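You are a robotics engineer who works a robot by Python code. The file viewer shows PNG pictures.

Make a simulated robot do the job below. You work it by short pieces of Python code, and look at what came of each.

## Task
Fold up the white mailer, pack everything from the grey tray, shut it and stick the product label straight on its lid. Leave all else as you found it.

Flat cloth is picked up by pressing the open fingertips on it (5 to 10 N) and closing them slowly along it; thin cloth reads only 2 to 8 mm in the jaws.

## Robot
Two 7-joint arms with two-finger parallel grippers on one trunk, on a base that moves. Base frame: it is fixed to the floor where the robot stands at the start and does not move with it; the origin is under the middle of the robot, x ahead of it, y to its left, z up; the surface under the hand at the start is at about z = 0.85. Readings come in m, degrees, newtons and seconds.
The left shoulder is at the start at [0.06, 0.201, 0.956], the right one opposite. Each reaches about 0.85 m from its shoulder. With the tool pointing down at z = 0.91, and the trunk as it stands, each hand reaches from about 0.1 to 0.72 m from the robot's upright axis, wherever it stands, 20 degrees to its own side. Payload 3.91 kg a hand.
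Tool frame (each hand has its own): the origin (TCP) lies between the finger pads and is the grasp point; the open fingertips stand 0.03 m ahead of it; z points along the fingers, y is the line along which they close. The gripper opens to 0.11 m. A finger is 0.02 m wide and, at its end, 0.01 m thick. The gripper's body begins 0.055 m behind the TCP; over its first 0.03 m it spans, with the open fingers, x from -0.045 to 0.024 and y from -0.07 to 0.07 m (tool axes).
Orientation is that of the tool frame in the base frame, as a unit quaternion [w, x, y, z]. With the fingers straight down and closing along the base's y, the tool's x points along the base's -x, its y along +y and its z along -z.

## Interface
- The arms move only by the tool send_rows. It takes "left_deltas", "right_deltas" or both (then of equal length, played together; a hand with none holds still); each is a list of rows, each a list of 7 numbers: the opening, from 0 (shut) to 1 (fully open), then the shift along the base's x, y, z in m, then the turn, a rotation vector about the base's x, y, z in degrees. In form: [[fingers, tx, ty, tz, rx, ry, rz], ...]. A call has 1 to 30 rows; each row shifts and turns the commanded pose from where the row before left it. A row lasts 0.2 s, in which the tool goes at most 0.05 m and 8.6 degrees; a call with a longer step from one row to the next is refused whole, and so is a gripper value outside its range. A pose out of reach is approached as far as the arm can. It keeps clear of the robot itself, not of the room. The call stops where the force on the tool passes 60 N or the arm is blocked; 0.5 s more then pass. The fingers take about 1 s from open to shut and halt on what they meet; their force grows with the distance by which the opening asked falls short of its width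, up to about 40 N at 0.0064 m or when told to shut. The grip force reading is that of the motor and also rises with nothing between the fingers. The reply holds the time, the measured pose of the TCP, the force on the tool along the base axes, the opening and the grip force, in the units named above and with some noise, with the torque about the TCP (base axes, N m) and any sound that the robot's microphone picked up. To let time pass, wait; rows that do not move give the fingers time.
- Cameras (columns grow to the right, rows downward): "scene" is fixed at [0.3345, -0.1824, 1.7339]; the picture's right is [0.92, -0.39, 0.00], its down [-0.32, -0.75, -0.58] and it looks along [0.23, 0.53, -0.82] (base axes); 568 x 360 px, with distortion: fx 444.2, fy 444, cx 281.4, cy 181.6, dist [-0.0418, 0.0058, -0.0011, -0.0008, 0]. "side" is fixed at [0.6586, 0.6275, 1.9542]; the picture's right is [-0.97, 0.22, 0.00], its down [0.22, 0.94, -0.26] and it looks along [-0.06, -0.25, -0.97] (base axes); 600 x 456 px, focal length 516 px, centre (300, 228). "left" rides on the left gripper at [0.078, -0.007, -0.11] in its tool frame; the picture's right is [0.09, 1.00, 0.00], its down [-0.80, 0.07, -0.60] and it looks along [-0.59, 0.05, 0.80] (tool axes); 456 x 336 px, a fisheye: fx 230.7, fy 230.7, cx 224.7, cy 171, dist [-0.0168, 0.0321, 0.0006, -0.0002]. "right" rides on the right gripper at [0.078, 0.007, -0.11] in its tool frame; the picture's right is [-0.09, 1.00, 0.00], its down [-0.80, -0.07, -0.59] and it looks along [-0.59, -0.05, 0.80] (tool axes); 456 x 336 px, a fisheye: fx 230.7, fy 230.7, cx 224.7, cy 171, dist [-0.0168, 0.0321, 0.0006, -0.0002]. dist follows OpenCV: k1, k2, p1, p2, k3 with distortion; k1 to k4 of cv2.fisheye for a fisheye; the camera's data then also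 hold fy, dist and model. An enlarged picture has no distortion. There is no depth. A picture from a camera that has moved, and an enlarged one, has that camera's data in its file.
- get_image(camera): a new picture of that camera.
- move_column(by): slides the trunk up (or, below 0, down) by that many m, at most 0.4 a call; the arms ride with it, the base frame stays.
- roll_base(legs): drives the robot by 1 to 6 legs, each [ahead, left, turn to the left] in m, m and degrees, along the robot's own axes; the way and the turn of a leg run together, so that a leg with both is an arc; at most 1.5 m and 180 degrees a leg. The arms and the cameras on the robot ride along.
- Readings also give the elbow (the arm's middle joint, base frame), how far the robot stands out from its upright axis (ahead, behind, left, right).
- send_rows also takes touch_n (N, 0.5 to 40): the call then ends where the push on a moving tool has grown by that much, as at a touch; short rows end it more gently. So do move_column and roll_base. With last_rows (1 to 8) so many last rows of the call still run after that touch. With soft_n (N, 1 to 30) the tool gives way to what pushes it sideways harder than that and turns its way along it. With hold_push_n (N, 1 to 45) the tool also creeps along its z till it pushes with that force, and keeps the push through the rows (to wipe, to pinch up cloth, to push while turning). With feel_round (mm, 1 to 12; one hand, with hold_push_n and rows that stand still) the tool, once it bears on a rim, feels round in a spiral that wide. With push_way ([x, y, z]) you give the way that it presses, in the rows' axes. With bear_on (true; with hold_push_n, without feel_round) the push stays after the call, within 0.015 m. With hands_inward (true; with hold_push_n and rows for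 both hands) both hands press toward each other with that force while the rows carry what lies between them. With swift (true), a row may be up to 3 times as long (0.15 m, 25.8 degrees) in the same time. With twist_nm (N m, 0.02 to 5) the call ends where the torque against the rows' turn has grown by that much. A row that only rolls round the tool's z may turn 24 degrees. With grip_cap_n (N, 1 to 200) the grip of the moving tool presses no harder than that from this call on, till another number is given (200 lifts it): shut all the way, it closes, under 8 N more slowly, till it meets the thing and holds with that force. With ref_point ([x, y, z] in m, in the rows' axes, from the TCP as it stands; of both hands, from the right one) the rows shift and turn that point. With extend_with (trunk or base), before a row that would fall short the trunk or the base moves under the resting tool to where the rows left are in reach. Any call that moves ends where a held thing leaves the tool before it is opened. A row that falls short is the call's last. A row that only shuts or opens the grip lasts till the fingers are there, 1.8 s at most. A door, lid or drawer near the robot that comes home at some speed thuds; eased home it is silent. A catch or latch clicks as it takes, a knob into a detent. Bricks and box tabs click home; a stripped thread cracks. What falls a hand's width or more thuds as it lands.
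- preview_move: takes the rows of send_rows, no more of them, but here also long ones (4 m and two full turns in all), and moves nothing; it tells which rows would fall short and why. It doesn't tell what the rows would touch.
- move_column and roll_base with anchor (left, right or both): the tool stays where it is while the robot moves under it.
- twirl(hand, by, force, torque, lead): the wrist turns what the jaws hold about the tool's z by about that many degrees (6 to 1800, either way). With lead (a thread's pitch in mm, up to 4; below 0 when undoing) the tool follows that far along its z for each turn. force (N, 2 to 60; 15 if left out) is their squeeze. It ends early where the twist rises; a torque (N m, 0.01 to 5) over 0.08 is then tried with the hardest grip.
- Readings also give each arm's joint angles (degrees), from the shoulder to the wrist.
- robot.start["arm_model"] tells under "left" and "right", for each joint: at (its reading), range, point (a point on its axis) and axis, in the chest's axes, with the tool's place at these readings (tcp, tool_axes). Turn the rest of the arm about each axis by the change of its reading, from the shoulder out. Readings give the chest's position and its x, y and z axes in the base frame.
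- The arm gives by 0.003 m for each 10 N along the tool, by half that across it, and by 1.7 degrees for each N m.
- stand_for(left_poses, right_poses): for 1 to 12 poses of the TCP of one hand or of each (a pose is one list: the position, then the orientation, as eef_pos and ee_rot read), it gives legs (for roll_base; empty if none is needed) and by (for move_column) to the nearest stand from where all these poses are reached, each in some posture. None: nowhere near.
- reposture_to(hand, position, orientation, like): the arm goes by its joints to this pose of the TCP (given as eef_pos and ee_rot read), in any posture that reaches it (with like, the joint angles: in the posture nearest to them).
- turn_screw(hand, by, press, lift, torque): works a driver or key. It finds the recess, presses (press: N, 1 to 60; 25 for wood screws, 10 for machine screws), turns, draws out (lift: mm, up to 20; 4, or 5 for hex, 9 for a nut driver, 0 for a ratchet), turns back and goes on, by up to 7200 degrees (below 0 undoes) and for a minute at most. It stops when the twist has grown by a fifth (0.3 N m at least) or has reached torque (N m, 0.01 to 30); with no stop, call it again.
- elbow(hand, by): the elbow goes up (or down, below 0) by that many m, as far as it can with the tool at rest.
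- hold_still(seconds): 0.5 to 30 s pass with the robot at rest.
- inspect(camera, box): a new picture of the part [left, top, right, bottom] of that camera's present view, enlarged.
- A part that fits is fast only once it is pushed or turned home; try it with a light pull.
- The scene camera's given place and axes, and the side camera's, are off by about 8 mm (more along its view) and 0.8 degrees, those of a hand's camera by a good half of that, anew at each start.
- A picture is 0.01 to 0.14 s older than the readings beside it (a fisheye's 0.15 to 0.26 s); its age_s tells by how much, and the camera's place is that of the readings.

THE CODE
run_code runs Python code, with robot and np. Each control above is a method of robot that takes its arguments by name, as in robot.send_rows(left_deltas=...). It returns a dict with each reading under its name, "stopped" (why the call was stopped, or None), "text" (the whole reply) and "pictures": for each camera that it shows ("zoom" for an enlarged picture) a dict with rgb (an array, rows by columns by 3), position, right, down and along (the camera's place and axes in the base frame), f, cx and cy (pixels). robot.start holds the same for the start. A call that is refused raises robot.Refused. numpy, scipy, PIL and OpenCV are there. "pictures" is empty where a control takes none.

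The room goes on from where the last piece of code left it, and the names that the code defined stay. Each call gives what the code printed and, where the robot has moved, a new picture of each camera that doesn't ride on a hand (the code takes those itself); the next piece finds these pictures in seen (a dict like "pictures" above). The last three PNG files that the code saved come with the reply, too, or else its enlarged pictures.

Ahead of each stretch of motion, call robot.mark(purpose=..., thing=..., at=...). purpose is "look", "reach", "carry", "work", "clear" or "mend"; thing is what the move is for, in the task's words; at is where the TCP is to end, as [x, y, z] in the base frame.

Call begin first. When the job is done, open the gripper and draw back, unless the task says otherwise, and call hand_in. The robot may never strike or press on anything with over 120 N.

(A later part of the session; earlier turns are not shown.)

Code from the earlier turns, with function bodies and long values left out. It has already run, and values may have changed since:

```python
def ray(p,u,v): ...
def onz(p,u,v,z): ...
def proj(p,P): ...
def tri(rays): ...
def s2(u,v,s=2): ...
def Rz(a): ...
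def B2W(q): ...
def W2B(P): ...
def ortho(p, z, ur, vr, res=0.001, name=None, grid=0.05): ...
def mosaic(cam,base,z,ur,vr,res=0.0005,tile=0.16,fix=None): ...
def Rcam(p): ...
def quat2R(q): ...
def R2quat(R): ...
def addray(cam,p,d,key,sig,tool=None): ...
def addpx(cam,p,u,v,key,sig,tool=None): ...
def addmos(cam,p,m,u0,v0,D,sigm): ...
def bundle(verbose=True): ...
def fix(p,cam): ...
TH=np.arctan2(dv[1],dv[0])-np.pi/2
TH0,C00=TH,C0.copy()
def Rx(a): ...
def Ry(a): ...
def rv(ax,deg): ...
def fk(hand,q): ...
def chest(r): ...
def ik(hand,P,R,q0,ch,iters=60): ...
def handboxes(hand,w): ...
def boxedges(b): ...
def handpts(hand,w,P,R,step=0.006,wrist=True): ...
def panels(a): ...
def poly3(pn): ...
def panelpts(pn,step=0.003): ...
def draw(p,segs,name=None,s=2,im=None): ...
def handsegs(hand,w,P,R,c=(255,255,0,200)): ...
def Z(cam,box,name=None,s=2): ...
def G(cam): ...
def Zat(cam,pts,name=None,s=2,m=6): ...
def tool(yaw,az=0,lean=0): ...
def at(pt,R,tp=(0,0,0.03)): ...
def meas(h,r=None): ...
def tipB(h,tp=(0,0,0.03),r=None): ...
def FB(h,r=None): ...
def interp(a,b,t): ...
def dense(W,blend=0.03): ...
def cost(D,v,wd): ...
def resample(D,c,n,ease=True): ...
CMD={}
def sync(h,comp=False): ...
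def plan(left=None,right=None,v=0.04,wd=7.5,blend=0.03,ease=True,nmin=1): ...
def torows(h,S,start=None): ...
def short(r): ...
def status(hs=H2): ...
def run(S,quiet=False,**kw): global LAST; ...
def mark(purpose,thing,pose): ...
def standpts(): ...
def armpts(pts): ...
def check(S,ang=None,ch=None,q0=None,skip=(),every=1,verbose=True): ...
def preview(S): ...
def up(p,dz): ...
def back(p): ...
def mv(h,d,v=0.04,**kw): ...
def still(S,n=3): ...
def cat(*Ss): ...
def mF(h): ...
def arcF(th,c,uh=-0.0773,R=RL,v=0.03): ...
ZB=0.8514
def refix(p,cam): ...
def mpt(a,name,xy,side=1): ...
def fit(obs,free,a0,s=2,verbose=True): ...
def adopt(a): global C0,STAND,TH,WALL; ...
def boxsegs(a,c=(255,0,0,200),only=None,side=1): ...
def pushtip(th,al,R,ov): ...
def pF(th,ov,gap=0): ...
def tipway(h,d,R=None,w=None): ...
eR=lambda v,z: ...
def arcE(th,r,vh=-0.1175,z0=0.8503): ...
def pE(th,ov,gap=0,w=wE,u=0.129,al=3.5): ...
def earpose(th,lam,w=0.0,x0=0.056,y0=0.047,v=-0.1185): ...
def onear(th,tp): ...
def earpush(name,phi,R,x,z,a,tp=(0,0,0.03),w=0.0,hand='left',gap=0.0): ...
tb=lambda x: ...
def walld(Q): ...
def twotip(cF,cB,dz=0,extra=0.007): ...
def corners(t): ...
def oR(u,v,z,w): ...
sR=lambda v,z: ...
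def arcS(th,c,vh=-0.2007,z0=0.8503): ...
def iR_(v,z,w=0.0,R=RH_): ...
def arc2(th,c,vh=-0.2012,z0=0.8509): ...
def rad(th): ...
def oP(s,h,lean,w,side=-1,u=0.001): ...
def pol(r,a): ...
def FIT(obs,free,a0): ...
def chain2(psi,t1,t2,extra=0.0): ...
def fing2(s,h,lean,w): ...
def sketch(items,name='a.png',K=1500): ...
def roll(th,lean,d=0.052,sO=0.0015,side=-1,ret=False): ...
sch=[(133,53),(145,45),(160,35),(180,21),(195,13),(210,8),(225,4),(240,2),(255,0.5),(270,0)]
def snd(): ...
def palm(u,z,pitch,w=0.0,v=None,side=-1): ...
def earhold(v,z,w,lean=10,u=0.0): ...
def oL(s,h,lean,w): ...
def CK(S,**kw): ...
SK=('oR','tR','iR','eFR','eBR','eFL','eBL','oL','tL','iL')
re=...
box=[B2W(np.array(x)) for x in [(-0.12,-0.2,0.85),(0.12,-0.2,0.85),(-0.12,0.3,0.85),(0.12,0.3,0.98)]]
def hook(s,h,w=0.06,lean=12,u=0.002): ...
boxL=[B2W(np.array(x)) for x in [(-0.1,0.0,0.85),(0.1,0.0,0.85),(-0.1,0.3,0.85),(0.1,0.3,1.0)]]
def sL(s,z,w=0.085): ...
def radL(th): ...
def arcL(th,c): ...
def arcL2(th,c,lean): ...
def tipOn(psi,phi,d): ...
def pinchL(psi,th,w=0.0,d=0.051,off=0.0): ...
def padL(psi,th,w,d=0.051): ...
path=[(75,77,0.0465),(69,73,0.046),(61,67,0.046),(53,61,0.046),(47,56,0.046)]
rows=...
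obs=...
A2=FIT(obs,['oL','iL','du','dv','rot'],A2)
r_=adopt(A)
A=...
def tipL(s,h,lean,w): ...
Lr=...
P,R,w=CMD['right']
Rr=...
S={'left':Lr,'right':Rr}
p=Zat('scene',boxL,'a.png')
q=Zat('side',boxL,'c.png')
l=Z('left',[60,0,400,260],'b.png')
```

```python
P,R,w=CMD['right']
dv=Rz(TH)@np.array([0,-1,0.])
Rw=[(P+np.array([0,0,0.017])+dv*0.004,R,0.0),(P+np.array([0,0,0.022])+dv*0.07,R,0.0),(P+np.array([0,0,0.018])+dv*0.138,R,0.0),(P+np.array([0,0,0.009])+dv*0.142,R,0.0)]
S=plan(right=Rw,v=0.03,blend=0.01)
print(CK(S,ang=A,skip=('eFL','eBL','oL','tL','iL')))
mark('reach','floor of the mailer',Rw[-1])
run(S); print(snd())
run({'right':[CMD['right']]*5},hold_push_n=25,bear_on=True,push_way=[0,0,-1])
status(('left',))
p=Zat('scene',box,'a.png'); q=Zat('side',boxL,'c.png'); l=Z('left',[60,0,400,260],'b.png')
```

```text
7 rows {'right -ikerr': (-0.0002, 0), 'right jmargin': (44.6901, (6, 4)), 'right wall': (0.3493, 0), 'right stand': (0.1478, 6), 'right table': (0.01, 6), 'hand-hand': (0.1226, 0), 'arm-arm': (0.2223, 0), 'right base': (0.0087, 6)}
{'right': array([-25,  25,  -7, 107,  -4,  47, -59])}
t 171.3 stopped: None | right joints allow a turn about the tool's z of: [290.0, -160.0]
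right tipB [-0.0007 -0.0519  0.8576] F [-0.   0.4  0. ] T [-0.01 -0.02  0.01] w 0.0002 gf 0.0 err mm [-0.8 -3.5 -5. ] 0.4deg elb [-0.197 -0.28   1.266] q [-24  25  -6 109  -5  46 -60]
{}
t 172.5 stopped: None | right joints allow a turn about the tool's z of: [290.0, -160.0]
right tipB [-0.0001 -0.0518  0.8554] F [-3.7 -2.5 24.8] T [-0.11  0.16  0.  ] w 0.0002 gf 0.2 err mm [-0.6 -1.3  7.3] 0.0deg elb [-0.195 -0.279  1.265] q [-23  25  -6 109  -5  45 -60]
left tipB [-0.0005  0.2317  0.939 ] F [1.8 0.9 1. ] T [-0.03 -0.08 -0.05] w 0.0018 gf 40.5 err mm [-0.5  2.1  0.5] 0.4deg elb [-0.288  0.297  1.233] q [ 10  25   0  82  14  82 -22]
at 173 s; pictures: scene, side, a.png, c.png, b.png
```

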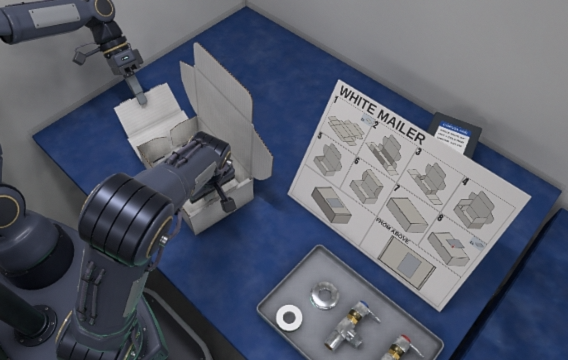

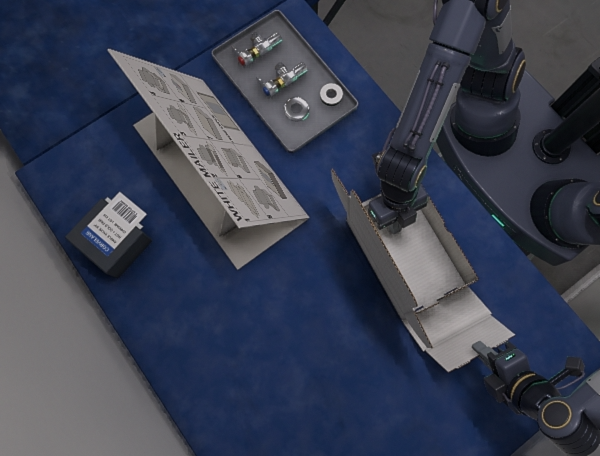

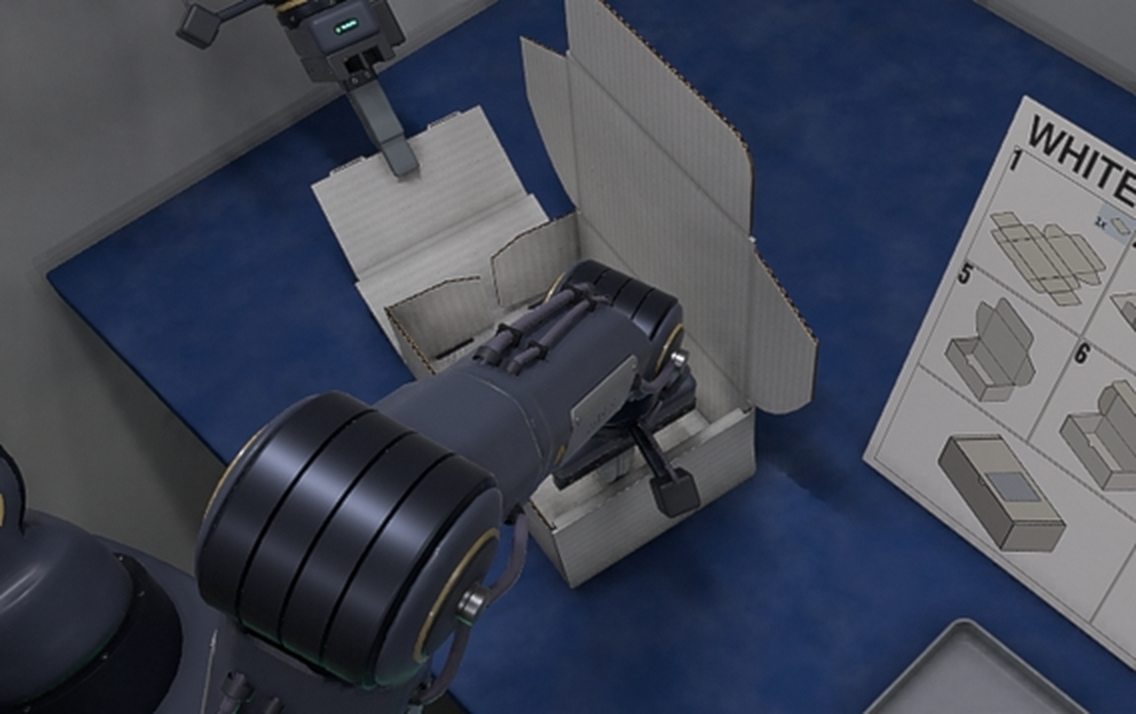

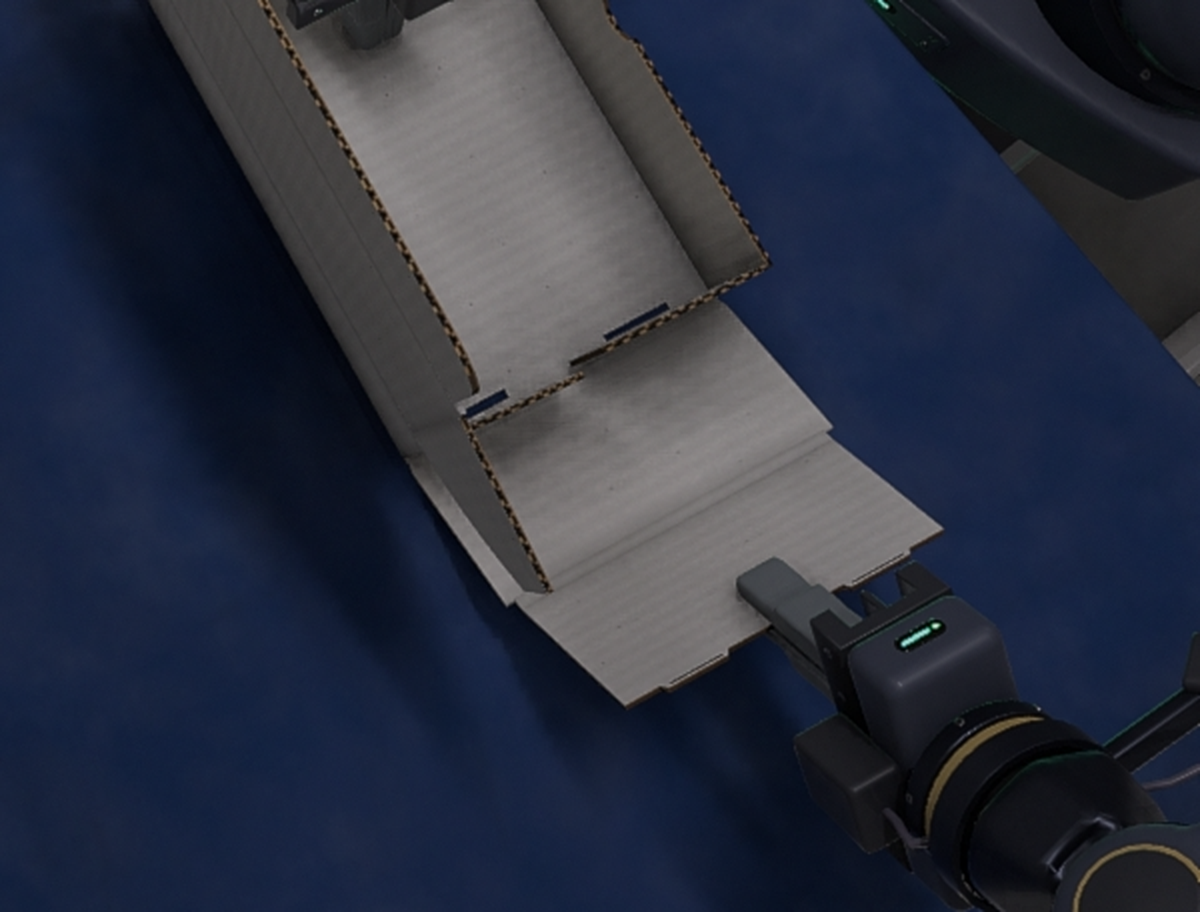

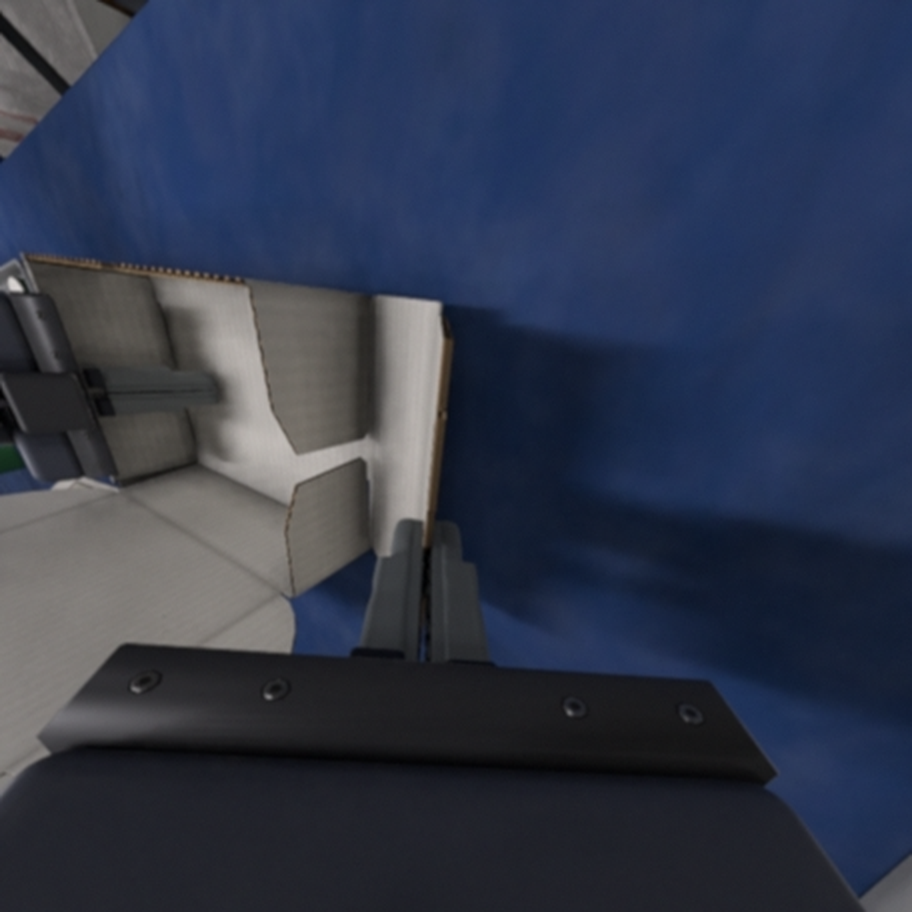

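```python
A2=dict(A); A2.update(oL=27,tL=10,iL=18,du=0,dv=0,rot=0,eFL=88,eBL=84)
obs=[(q,(626,709),'iL',(0.0764,-0.0733)),(q,(943,530),'iL',(0.0764,0.0733)),(q,(506,605),'oL',(0.078,-0.0803)),(q,(832,428),'oL',(0.078,0.0803)),(q,(721,299),'oL',(0,0.0803)),(p,(311,186),'iL',(0.0764,0.0733)),(p,(479,106),'iL',(0.0764,-0.0733)),(p,(355,285),'oL',(0.078,0.0803)),(p,(533,194),'oL',(0.078,-0.0803)),(l,(441,302),'oL',(0.078,0.0803)),(p,(573,588),'oR',(0,-0.0803)),(p,(755,475),'oR',(0,0.0803)),(q,(768,263),'F',(0.078,-0.1202)),(p,(386,308),'F',(0.078,-0.1202)),(p,(577,212),'B',(0.0775,0.1202)),(p,(569,52),'lid',(0.1548,0.1125)),(p,(752,239),'lid',(0.1548,-0.1125))]
A2=FIT(obs,['oL','iL','du','dv','rot','F','B'],A2)
A=A2; r_=adopt(A)
if isinstance(r_,dict): A=r_
def eI(psi,phi,d):
    return tipOn(psi,phi,d)
def iPose(psi,phi,lean,w,d=0.036,gap=0.0):
    "inner finger's tip on the inner wall; d: place of the pad-side edge"
    th=psi+phi; e=lambda a:np.array([np.cos(np.radians(a)),np.sin(np.radians(a))])
    c=np.array([-np.cos(np.radians(lean)),np.sin(np.radians(lean))]); n=e(th-90)
    lift=max(0,-0.010*(c@n))
    I=tipOn(psi,phi,d)+(lift+gap)*n
    O=I-w*c
    return O[0],O[1],lean,w
st=[(33,17,16,0.03,0.040,0.016),(36,21,17,0.045,0.040,0.006),(43,27,20,0.058,0.038,0),(55,40,28,0.062,0.036,0),(66,53,40,0.062,0.036,0),(74,62,51,0.062,0.038,0),(82,63,47,0.062,0.043,0),(90,64,39,0.0625,0.049,0)]
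items=[]
for x in st:
    f=iPose(*x); items.append(((x[0],x[1]*0.4,x[1]*0.6),f))
    print(x,np.round(f,4),re.findall(r"'(left wall|hand-hand|arm-arm|left dL|left jmargin)': \(([-0-9.]+)",CK({'left':[oL(*f)]},ang=A,skip=SK)))
items.append(((90,32,32),roll(154,39,ret=True)))
sketch(items,'b.png')
```

```text
{'oL': 27.77, 'iL': 17.11, 'du': 2.06, 'dv': 1.83, 'rot': 0.06, 'F': 89.15, 'B': 85.03} res mm [0.7 0.6 0.5 0.5 2.  0.3 0.6 0.6 0.8 1.5 1.7 2.2 1.4 0.6 2.5 1.1 3.4]
box frame [0.3863 0.4551 0.    ] 14.013831403008105
(33, 17, 16, 0.03, 0.04, 0.016) [ 0.1454  0.052  16.      0.03  ] [('left jmargin', '42.8095'), ('left wall', '0.0747'), ('hand-hand', '0.2685'), ('arm-arm', '0.2928')]
(36, 21, 17, 0.045, 0.04, 0.006) [ 0.147   0.0615 17.      0.045 ] [('left jmargin', '40.9396'), ('left wall', '0.0763'), ('hand-hand', '0.2552'), ('arm-arm', '0.2928')]
(43, 27, 20, 0.058, 0.038, 0) [ 0.1392  0.0705 20.      0.058 ] [('left jmargin', '39.0236'), ('left wall', '0.0761'), ('hand-hand', '0.236'), ('arm-arm', '0.2928')]
(55, 40, 28, 0.062, 0.036, 0) [ 0.1083  0.0778 28.      0.062 ] [('left jmargin', '37.4265'), ('left wall', '0.0729'), ('hand-hand', '0.2045'), ('arm-arm', '0.2928')]
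(66, 53, 40, 0.062, 0.036, 0) [ 0.0665  0.0719 40.      0.062 ] [('left jmargin', '37.8894'), ('left wall', '0.0651'), ('hand-hand', '0.1711'), ('arm-arm', '0.2928')]
(74, 62, 51, 0.062, 0.038, 0) [ 0.0332  0.0608 51.      0.062 ] [('left jmargin', '38.6908'), ('left wall', '0.0557'), ('hand-hand', '0.1476'), ('arm-arm', '0.2928')]
(82, 63, 47, 0.062, 0.043, 0) [ 0.0168  0.0641 47.      0.062 ] [('left jmargin', '42.009'), ('left wall', '0.0656'), ('hand-hand', '0.1274'), ('arm-arm', '0.2928')]
(90, 64, 39, 0.0625, 0.049, 0) [ 0.0023  0.0674 39.      0.0625] [('left jmargin', '45.8168'), ('left wall', '0.0807'), ('hand-hand', '0.1057'), ('arm-arm', '0.2557')]
at 173 s; pictures: b.png
```

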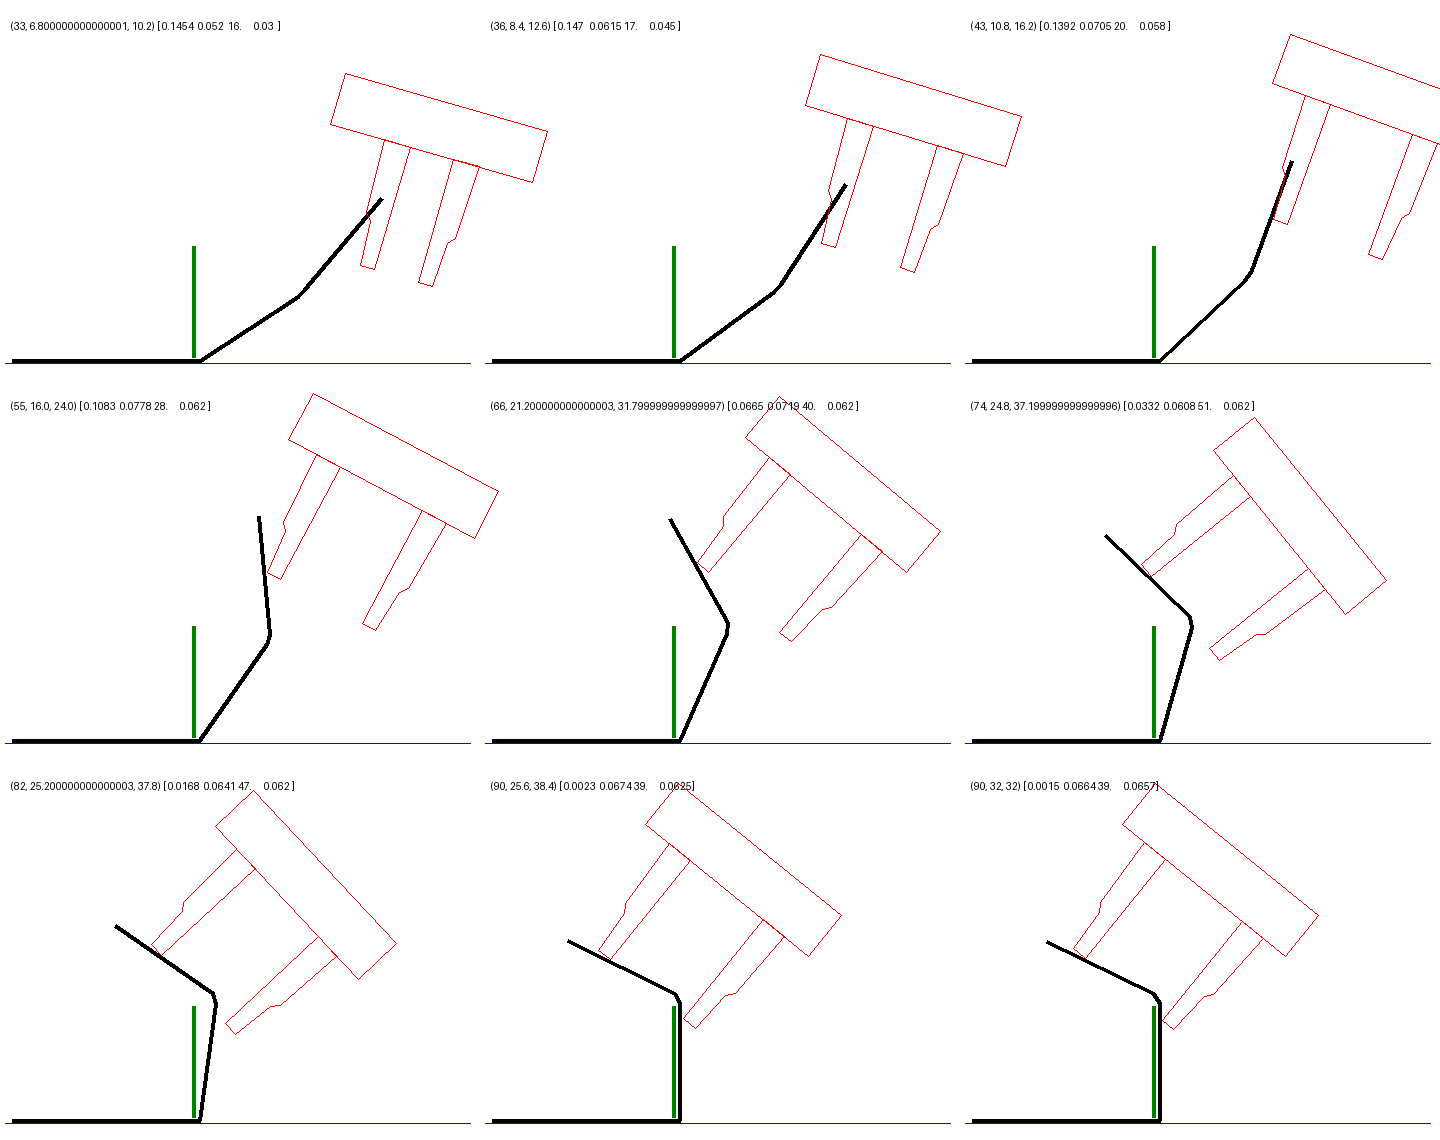

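```python
def iL_(s,h,lean,w):
    l=np.radians(lean); return oL(s+w*np.cos(l),h-w*np.sin(l),lean,w)
t0=tipB('left'); print(t0)
sync('left')
c0=np.array([t0[1]-0.1232,t0[2]-ZB])
W0=[tipL(c0[0],c0[1],35,0.014),tipL(c0[0]+0.008,c0[1]+0.0115,33,0.014),tipL(c0[0]+0.017,c0[1]+0.025,29,0.014)]
run({'left':[W0[0]]},quiet=True)
W=[W0[2],iL_(0.141,0.119,20,0.014),iL_(0.143,0.086,13,0.03),iL_(0.124,0.074,15,0.042)]+[oL(*iPose(*x)) for x in st[1:6]]
S=plan(left=W,v=0.014,wd=5,blend=0.006)
print(CK(S,ang=A,skip=SK))
rows=S['left']; rows=[(a[0],a[1],rows[min(i+1,len(rows)-1)][2]) for i,a in enumerate(rows)]
mark('work','left side wall of the mailer',rows[-1])
run({'left':rows}); print(snd())
p=Zat('scene',boxL,'a.png'); q=Zat('side',boxL,'c.png'); l=Z('left',[60,0,400,260],'b.png')
```

```text
[-0.0023  0.2299  0.939 ]
t 173.3 stopped: None | left joints allow a turn about the tool's z of: [210.0, -210.0]
18 rows {'left -ikerr': (-0.0001, 0), 'left jmargin': (30.1719, (2, 6)), 'left wall': (0.0301, 0), 'left stand': (0.3257, 17), 'left table': (0.0544, 17), 'hand-hand': (0.1476, 17), 'arm-arm': (0.2928, 17)}
{'left': array([ 11,  28,   6,  90,  27,  76, -24])}
t 177.3 stopped: None | left joints allow a turn about the tool's z of: [220.0, -210.0]
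left tipB [-0.0006  0.1341  0.9366] F [-0.9  0.3  0.8] T [-0.07 -0.   -0.01] w 0.0621 gf 0.0 err mm [-0.7 -2.9  0.4] 0.3deg elb [-0.28   0.299  1.23 ] q [ 11  27   6  91  27  76 -24]
{}
at 177 s; pictures: scene, side, a.png, c.png, b.png
```

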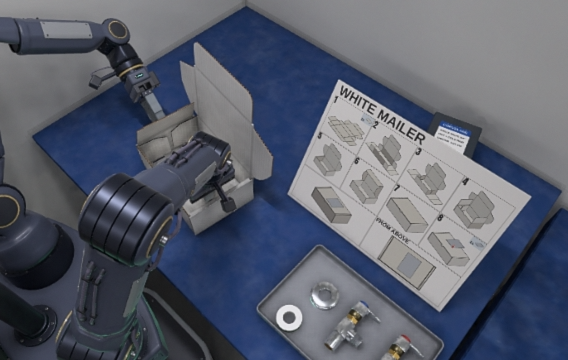

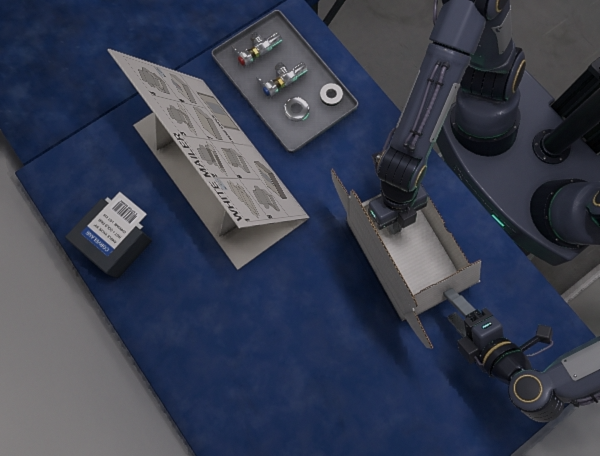

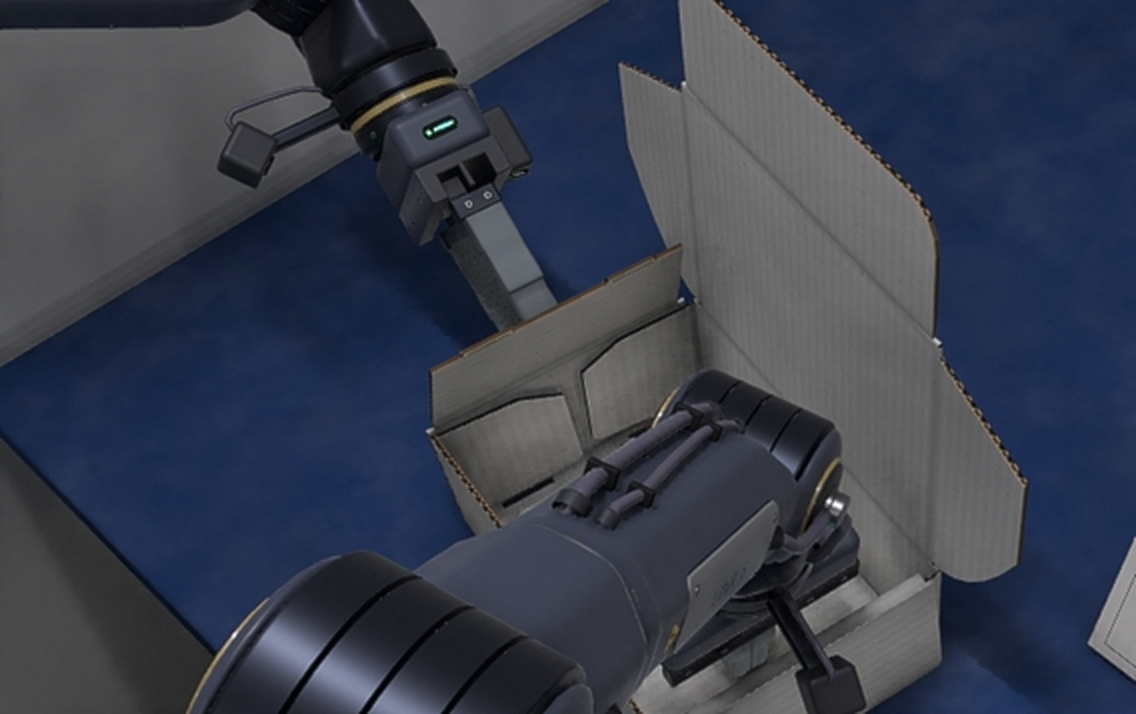

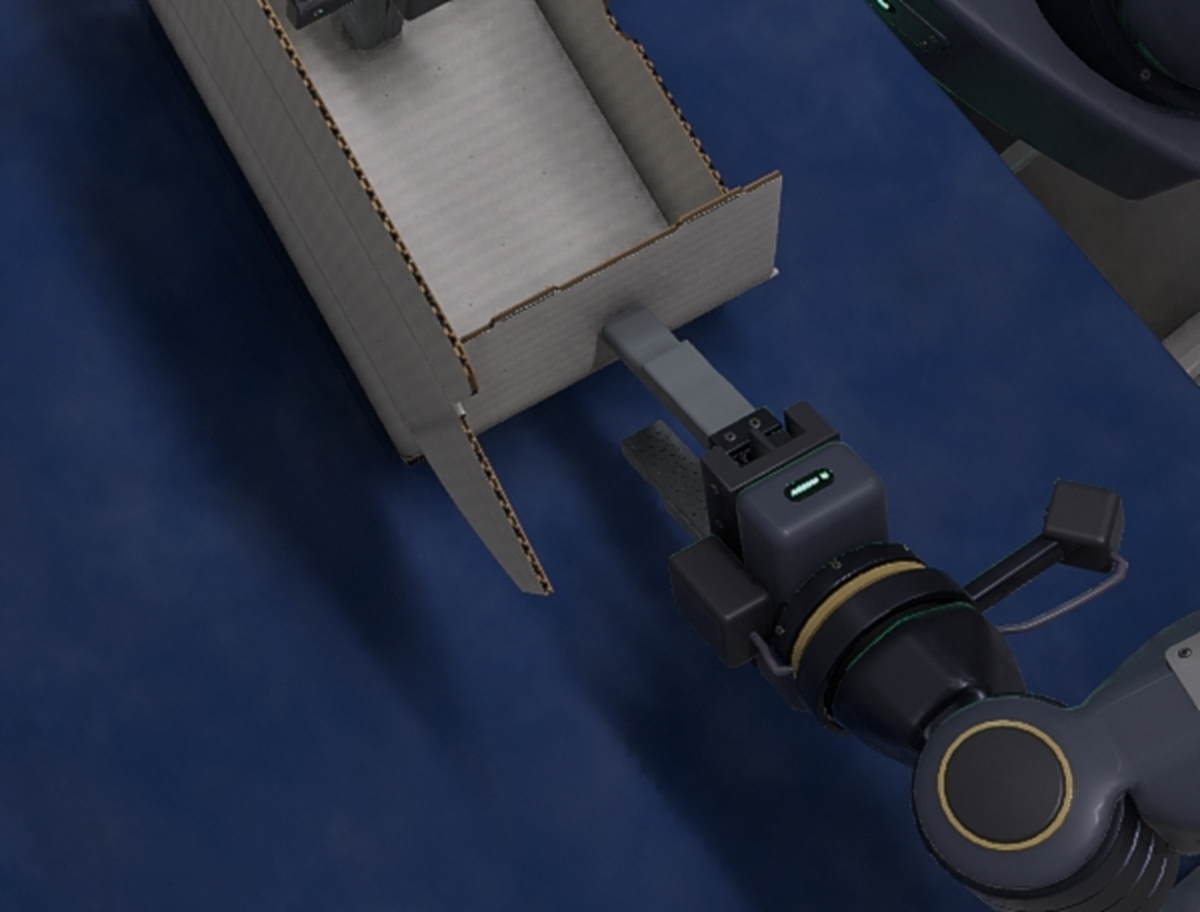

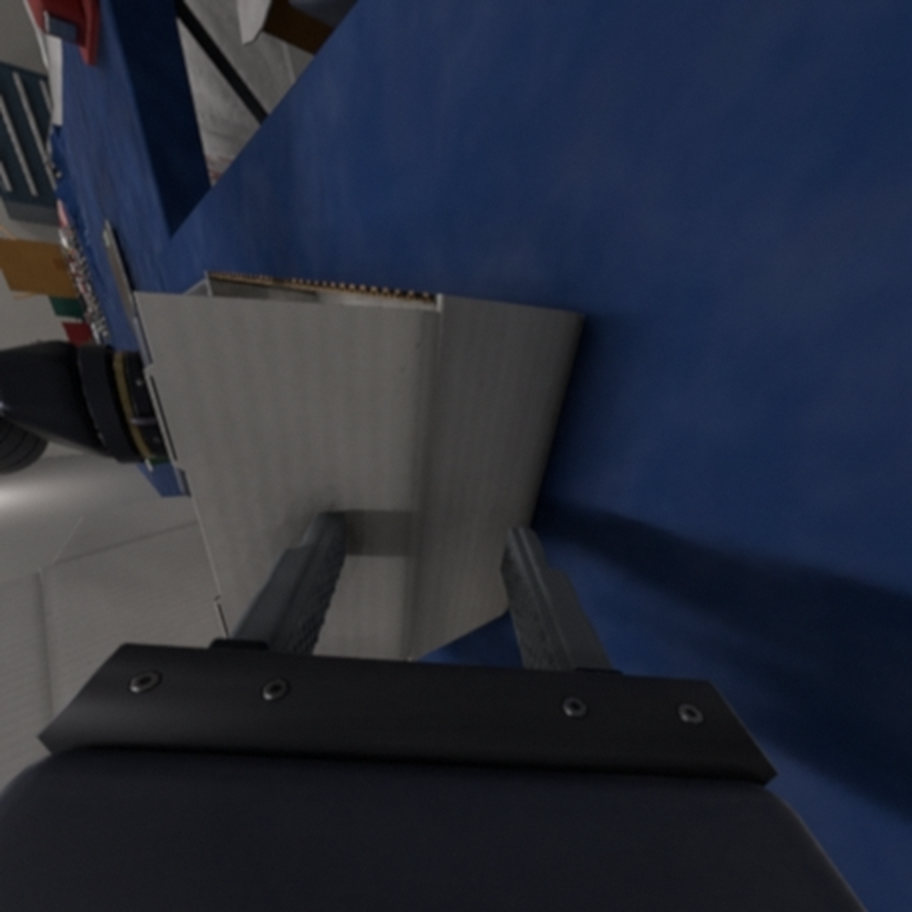

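```python
sync('left')
def rl(th): return roll(th,np.interp(th,[x[0] for x in sch],[x[1] for x in sch]),side=1)
def u0(ps):
    return ps
rows=[oL(0.024,0.063,50.5,0.062),oL(0.016,0.066,49.5,0.0625),oL(0.009,0.068,48,0.0635),oL(0.004,0.069,46.5,0.0645)]+[rl(th) for th in (146,153,160,167,174,181,188,195,202,209,216)]
rows=[(a[0],a[1],rows[min(i+1,len(rows)-1)][2]) for i,a in enumerate(rows)]
print(CK({'left':rows},ang=A,skip=SK))
mark('work','left inner wall of the mailer',rows[-1])
run({'left':rows}); print(snd())
p=Zat('scene',boxL,'a.png'); l=Z('left',[60,0,400,260],'b.png')
```

```text
15 rows {'left -ikerr': (-0.0001, 14), 'left jmargin': (39.9419, (0, 6)), 'left wall': (0.0575, 0), 'left stand': (0.2716, 12), 'left table': (0.0463, 14), 'hand-hand': (0.0959, 10), 'arm-arm': (0.1366, 14)}
{'left': array([-22,  28,  -3,  94, -13,  65,  16])}
t 180.8 stopped: None | left joints allow a turn about the tool's z of: [220.0, -220.0]
left tipB [0.0014 0.0999 0.902 ] F [0.8 1.5 4.3] T [ 0.01 -0.03 -0.01] w 0.0511 gf 1.2 err mm [0.5 0.3 1.8] 0.2deg elb [-0.268  0.216  1.256] q [-22  28  -2  94 -13  65  16]
{}
at 181 s; pictures: scene, side, a.png, b.png
```

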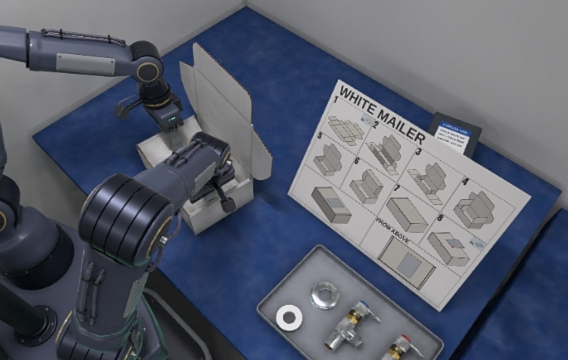

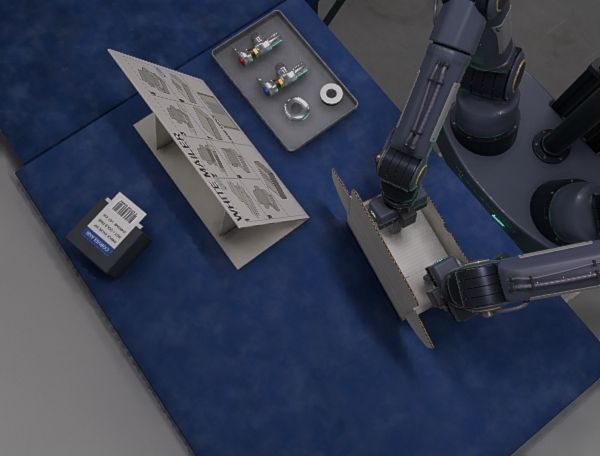

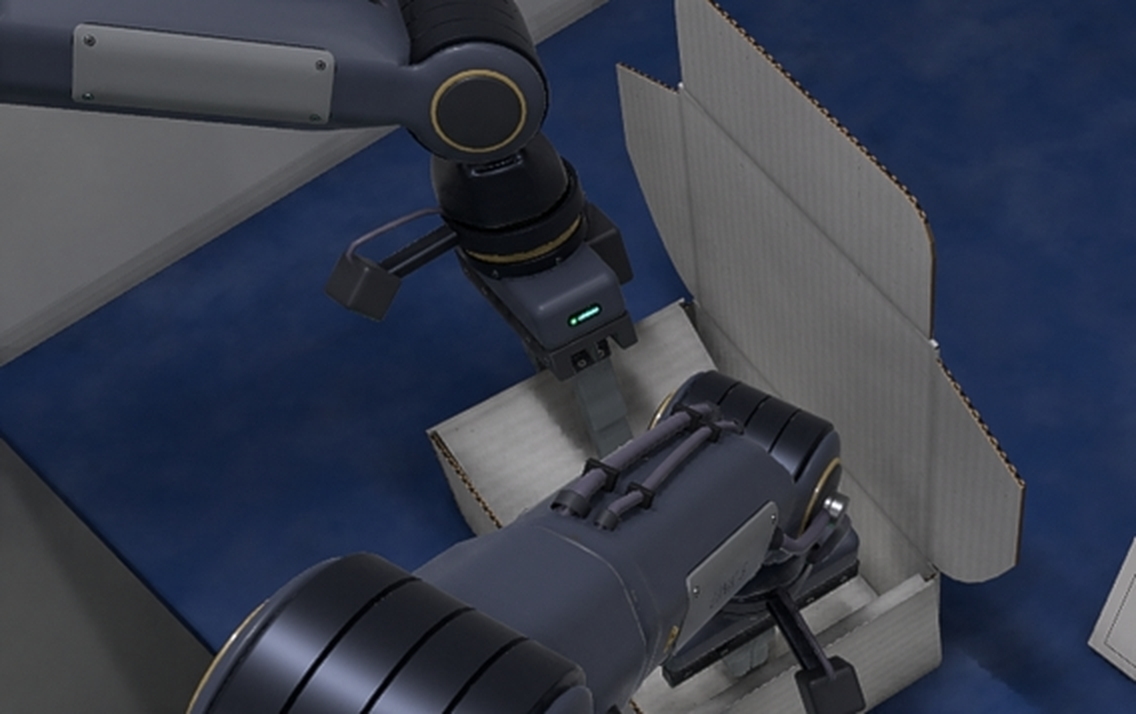

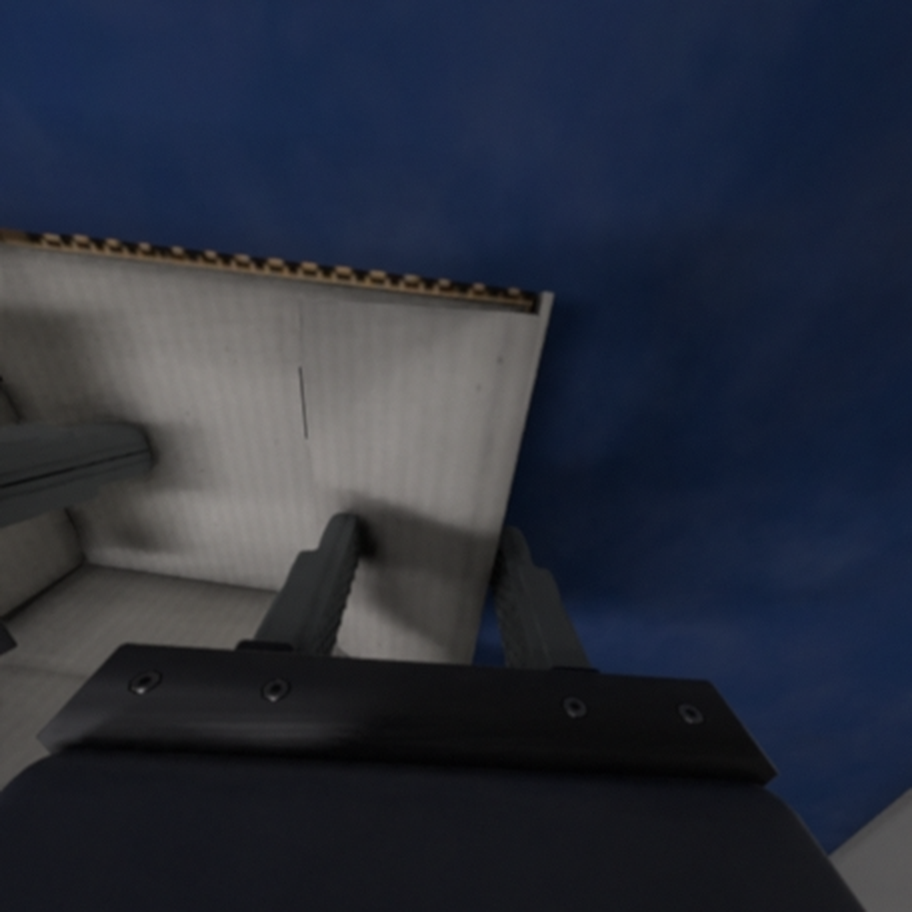

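```python
rows=[rl(th) for th in (224,232,240,247,254,260,265)]
vL=0.1199
rows+=[palm(0.003,0.879,4,0.0115,v=vL-0.0008),palm(0.011,0.877,10,0.0105,v=vL),palm(0.022,0.875,16,0.0105,v=vL),palm(0.035,0.873,22,0.0105,v=vL),palm(0.047,0.871,28,0.0105,v=vL)]
rows=[(a[0],a[1],rows[min(i+1,len(rows)-1)][2]) for i,a in enumerate(rows)]
print(CK({'left':rows+[palm(0.047,0.863,28,0.0105,v=vL)]},ang=A,skip=SK))
mark('work','top of the left side wall of the mailer',palm(0.047,0.863,28,0.0105,v=vL))
run({'left':rows}); print(snd())
P,R,w=CMD['left']
run({'left':[(P+np.array([0,0,-0.003*min(i+1,2)]),R,0.0072) for i in range(8)]},hold_push_n=40,push_way=[0,0,-1]); print(snd())
p=Zat('scene',boxL,'a.png'); l=Z('left',[100,0,340,220],'b.png')
```

```text
13 rows {'left -ikerr': (-0.0001, 12), 'left jmargin': (39.3278, (12, 4)), 'left wall': (0.1396, 9), 'left stand': (0.2769, 0), 'left table': (0.0083, 12), 'hand-hand': (0.096, 1), 'arm-arm': (0.1225, 4), 'left base': (0.007, 12), 'left F': (0.0097, 12)}
{'left': array([-31,  25, -14, 113, -38,  25,  37])}
t 183.8 stopped: stopped in row 12 (left hand): the held thing left the tool; the commanded pose is now the measured one | left joints allow a turn about the tool's z of: [220.0, -220.0] | stopped in row 12 (left hand): the held thing left the tool; the commanded pose is now the measured one
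left tipB [0.0421 0.1214 0.8721] F [ 1.9  0.8 -1.4] T [-0.1   0.06 -0.13] w 0.01 gf 3.5 err mm [ 0.4  0.1 -0.5] 0.0deg elb [-0.294  0.21   1.267] q [-28  24 -10 110 -33  32  31]
{'stopped in row 12 (left hand)': 'the held thing left the tool; the commanded pose is now the measured one'}
t 185.6 stopped: None | left joints allow a turn about the tool's z of: [230.0, -220.0] | heard: click, click
left tipB [0.0399 0.1202 0.8612] F [ 0.6  7.7 38.6] T [ 0.22  1.15 -0.16] w 0.0093 gf 13.3 err mm [-2.   1.2 10.6] 0.0deg elb [-0.284  0.206  1.265] q [-27  26 -10 110 -34  31  31]
{'heard': 'click, click'}
at 186 s; pictures: scene, side, a.png, b.png
```

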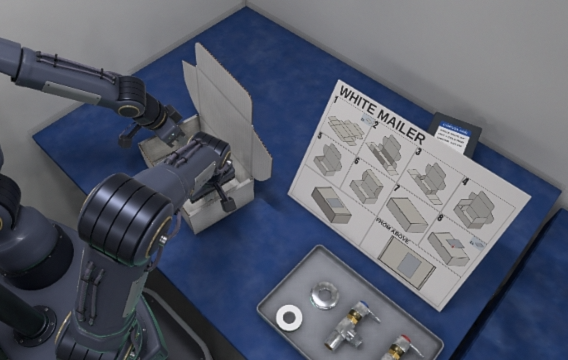

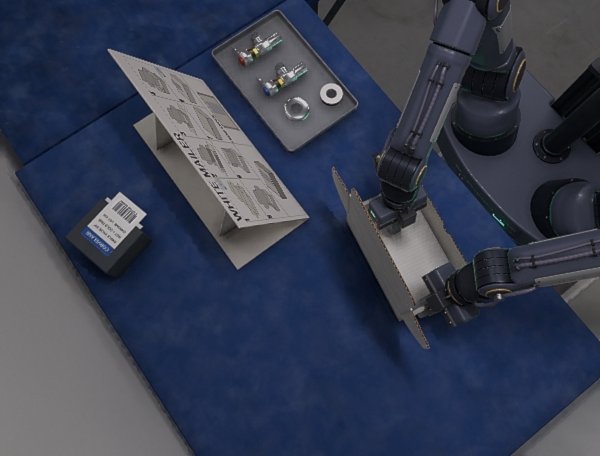

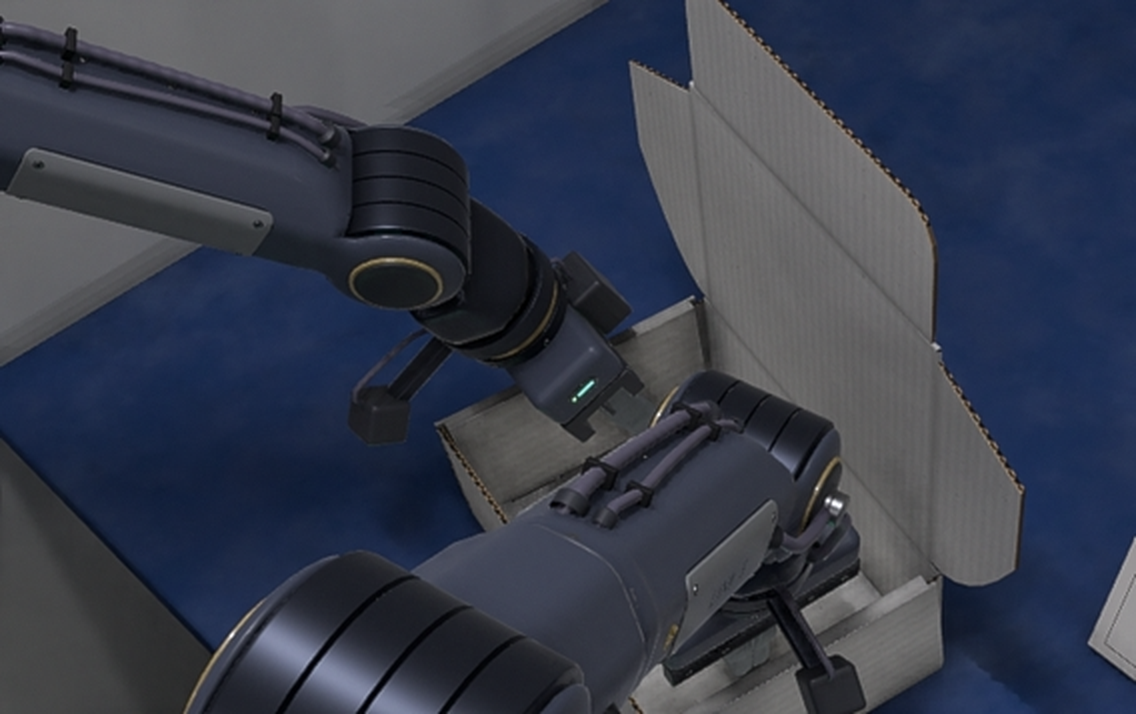

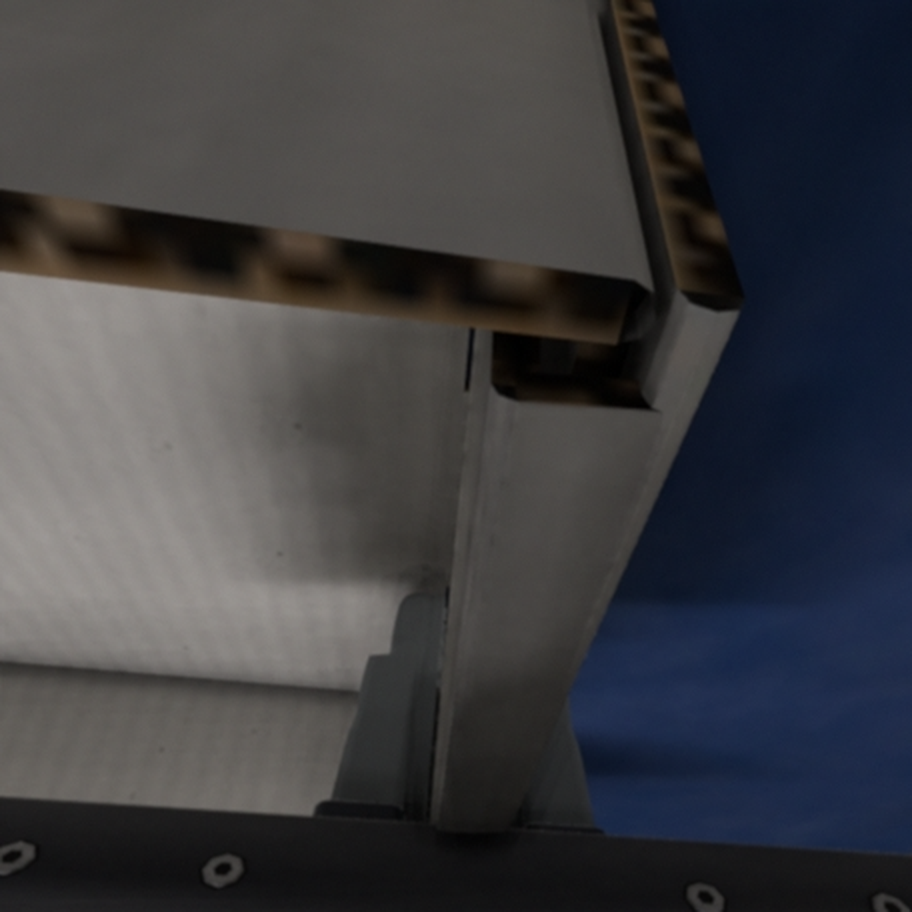

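```python
A.update(oL=90,tL=88,iL=92,eFL=90,eBL=90)
def O2W(pt): return C00+Rz(TH0)@np.array(pt,float)
def W2O(P): return Rz(TH0).T@(np.array(P)-C00)
print(C00,np.degrees(TH0))
tr=[O2W(x) for x in [(-0.12,-0.38,0.85),(0.12,-0.38,0.85),(-0.12,-0.74,0.85),(0.12,-0.74,0.88)]]
ts=Zat('side',tr,'a.png'); tc=Zat('scene',tr,'b.png')
```

```text
[0.3761 0.5094 0.    ] 18.10388190451826
at 186 s; pictures: a.png, b.png
```

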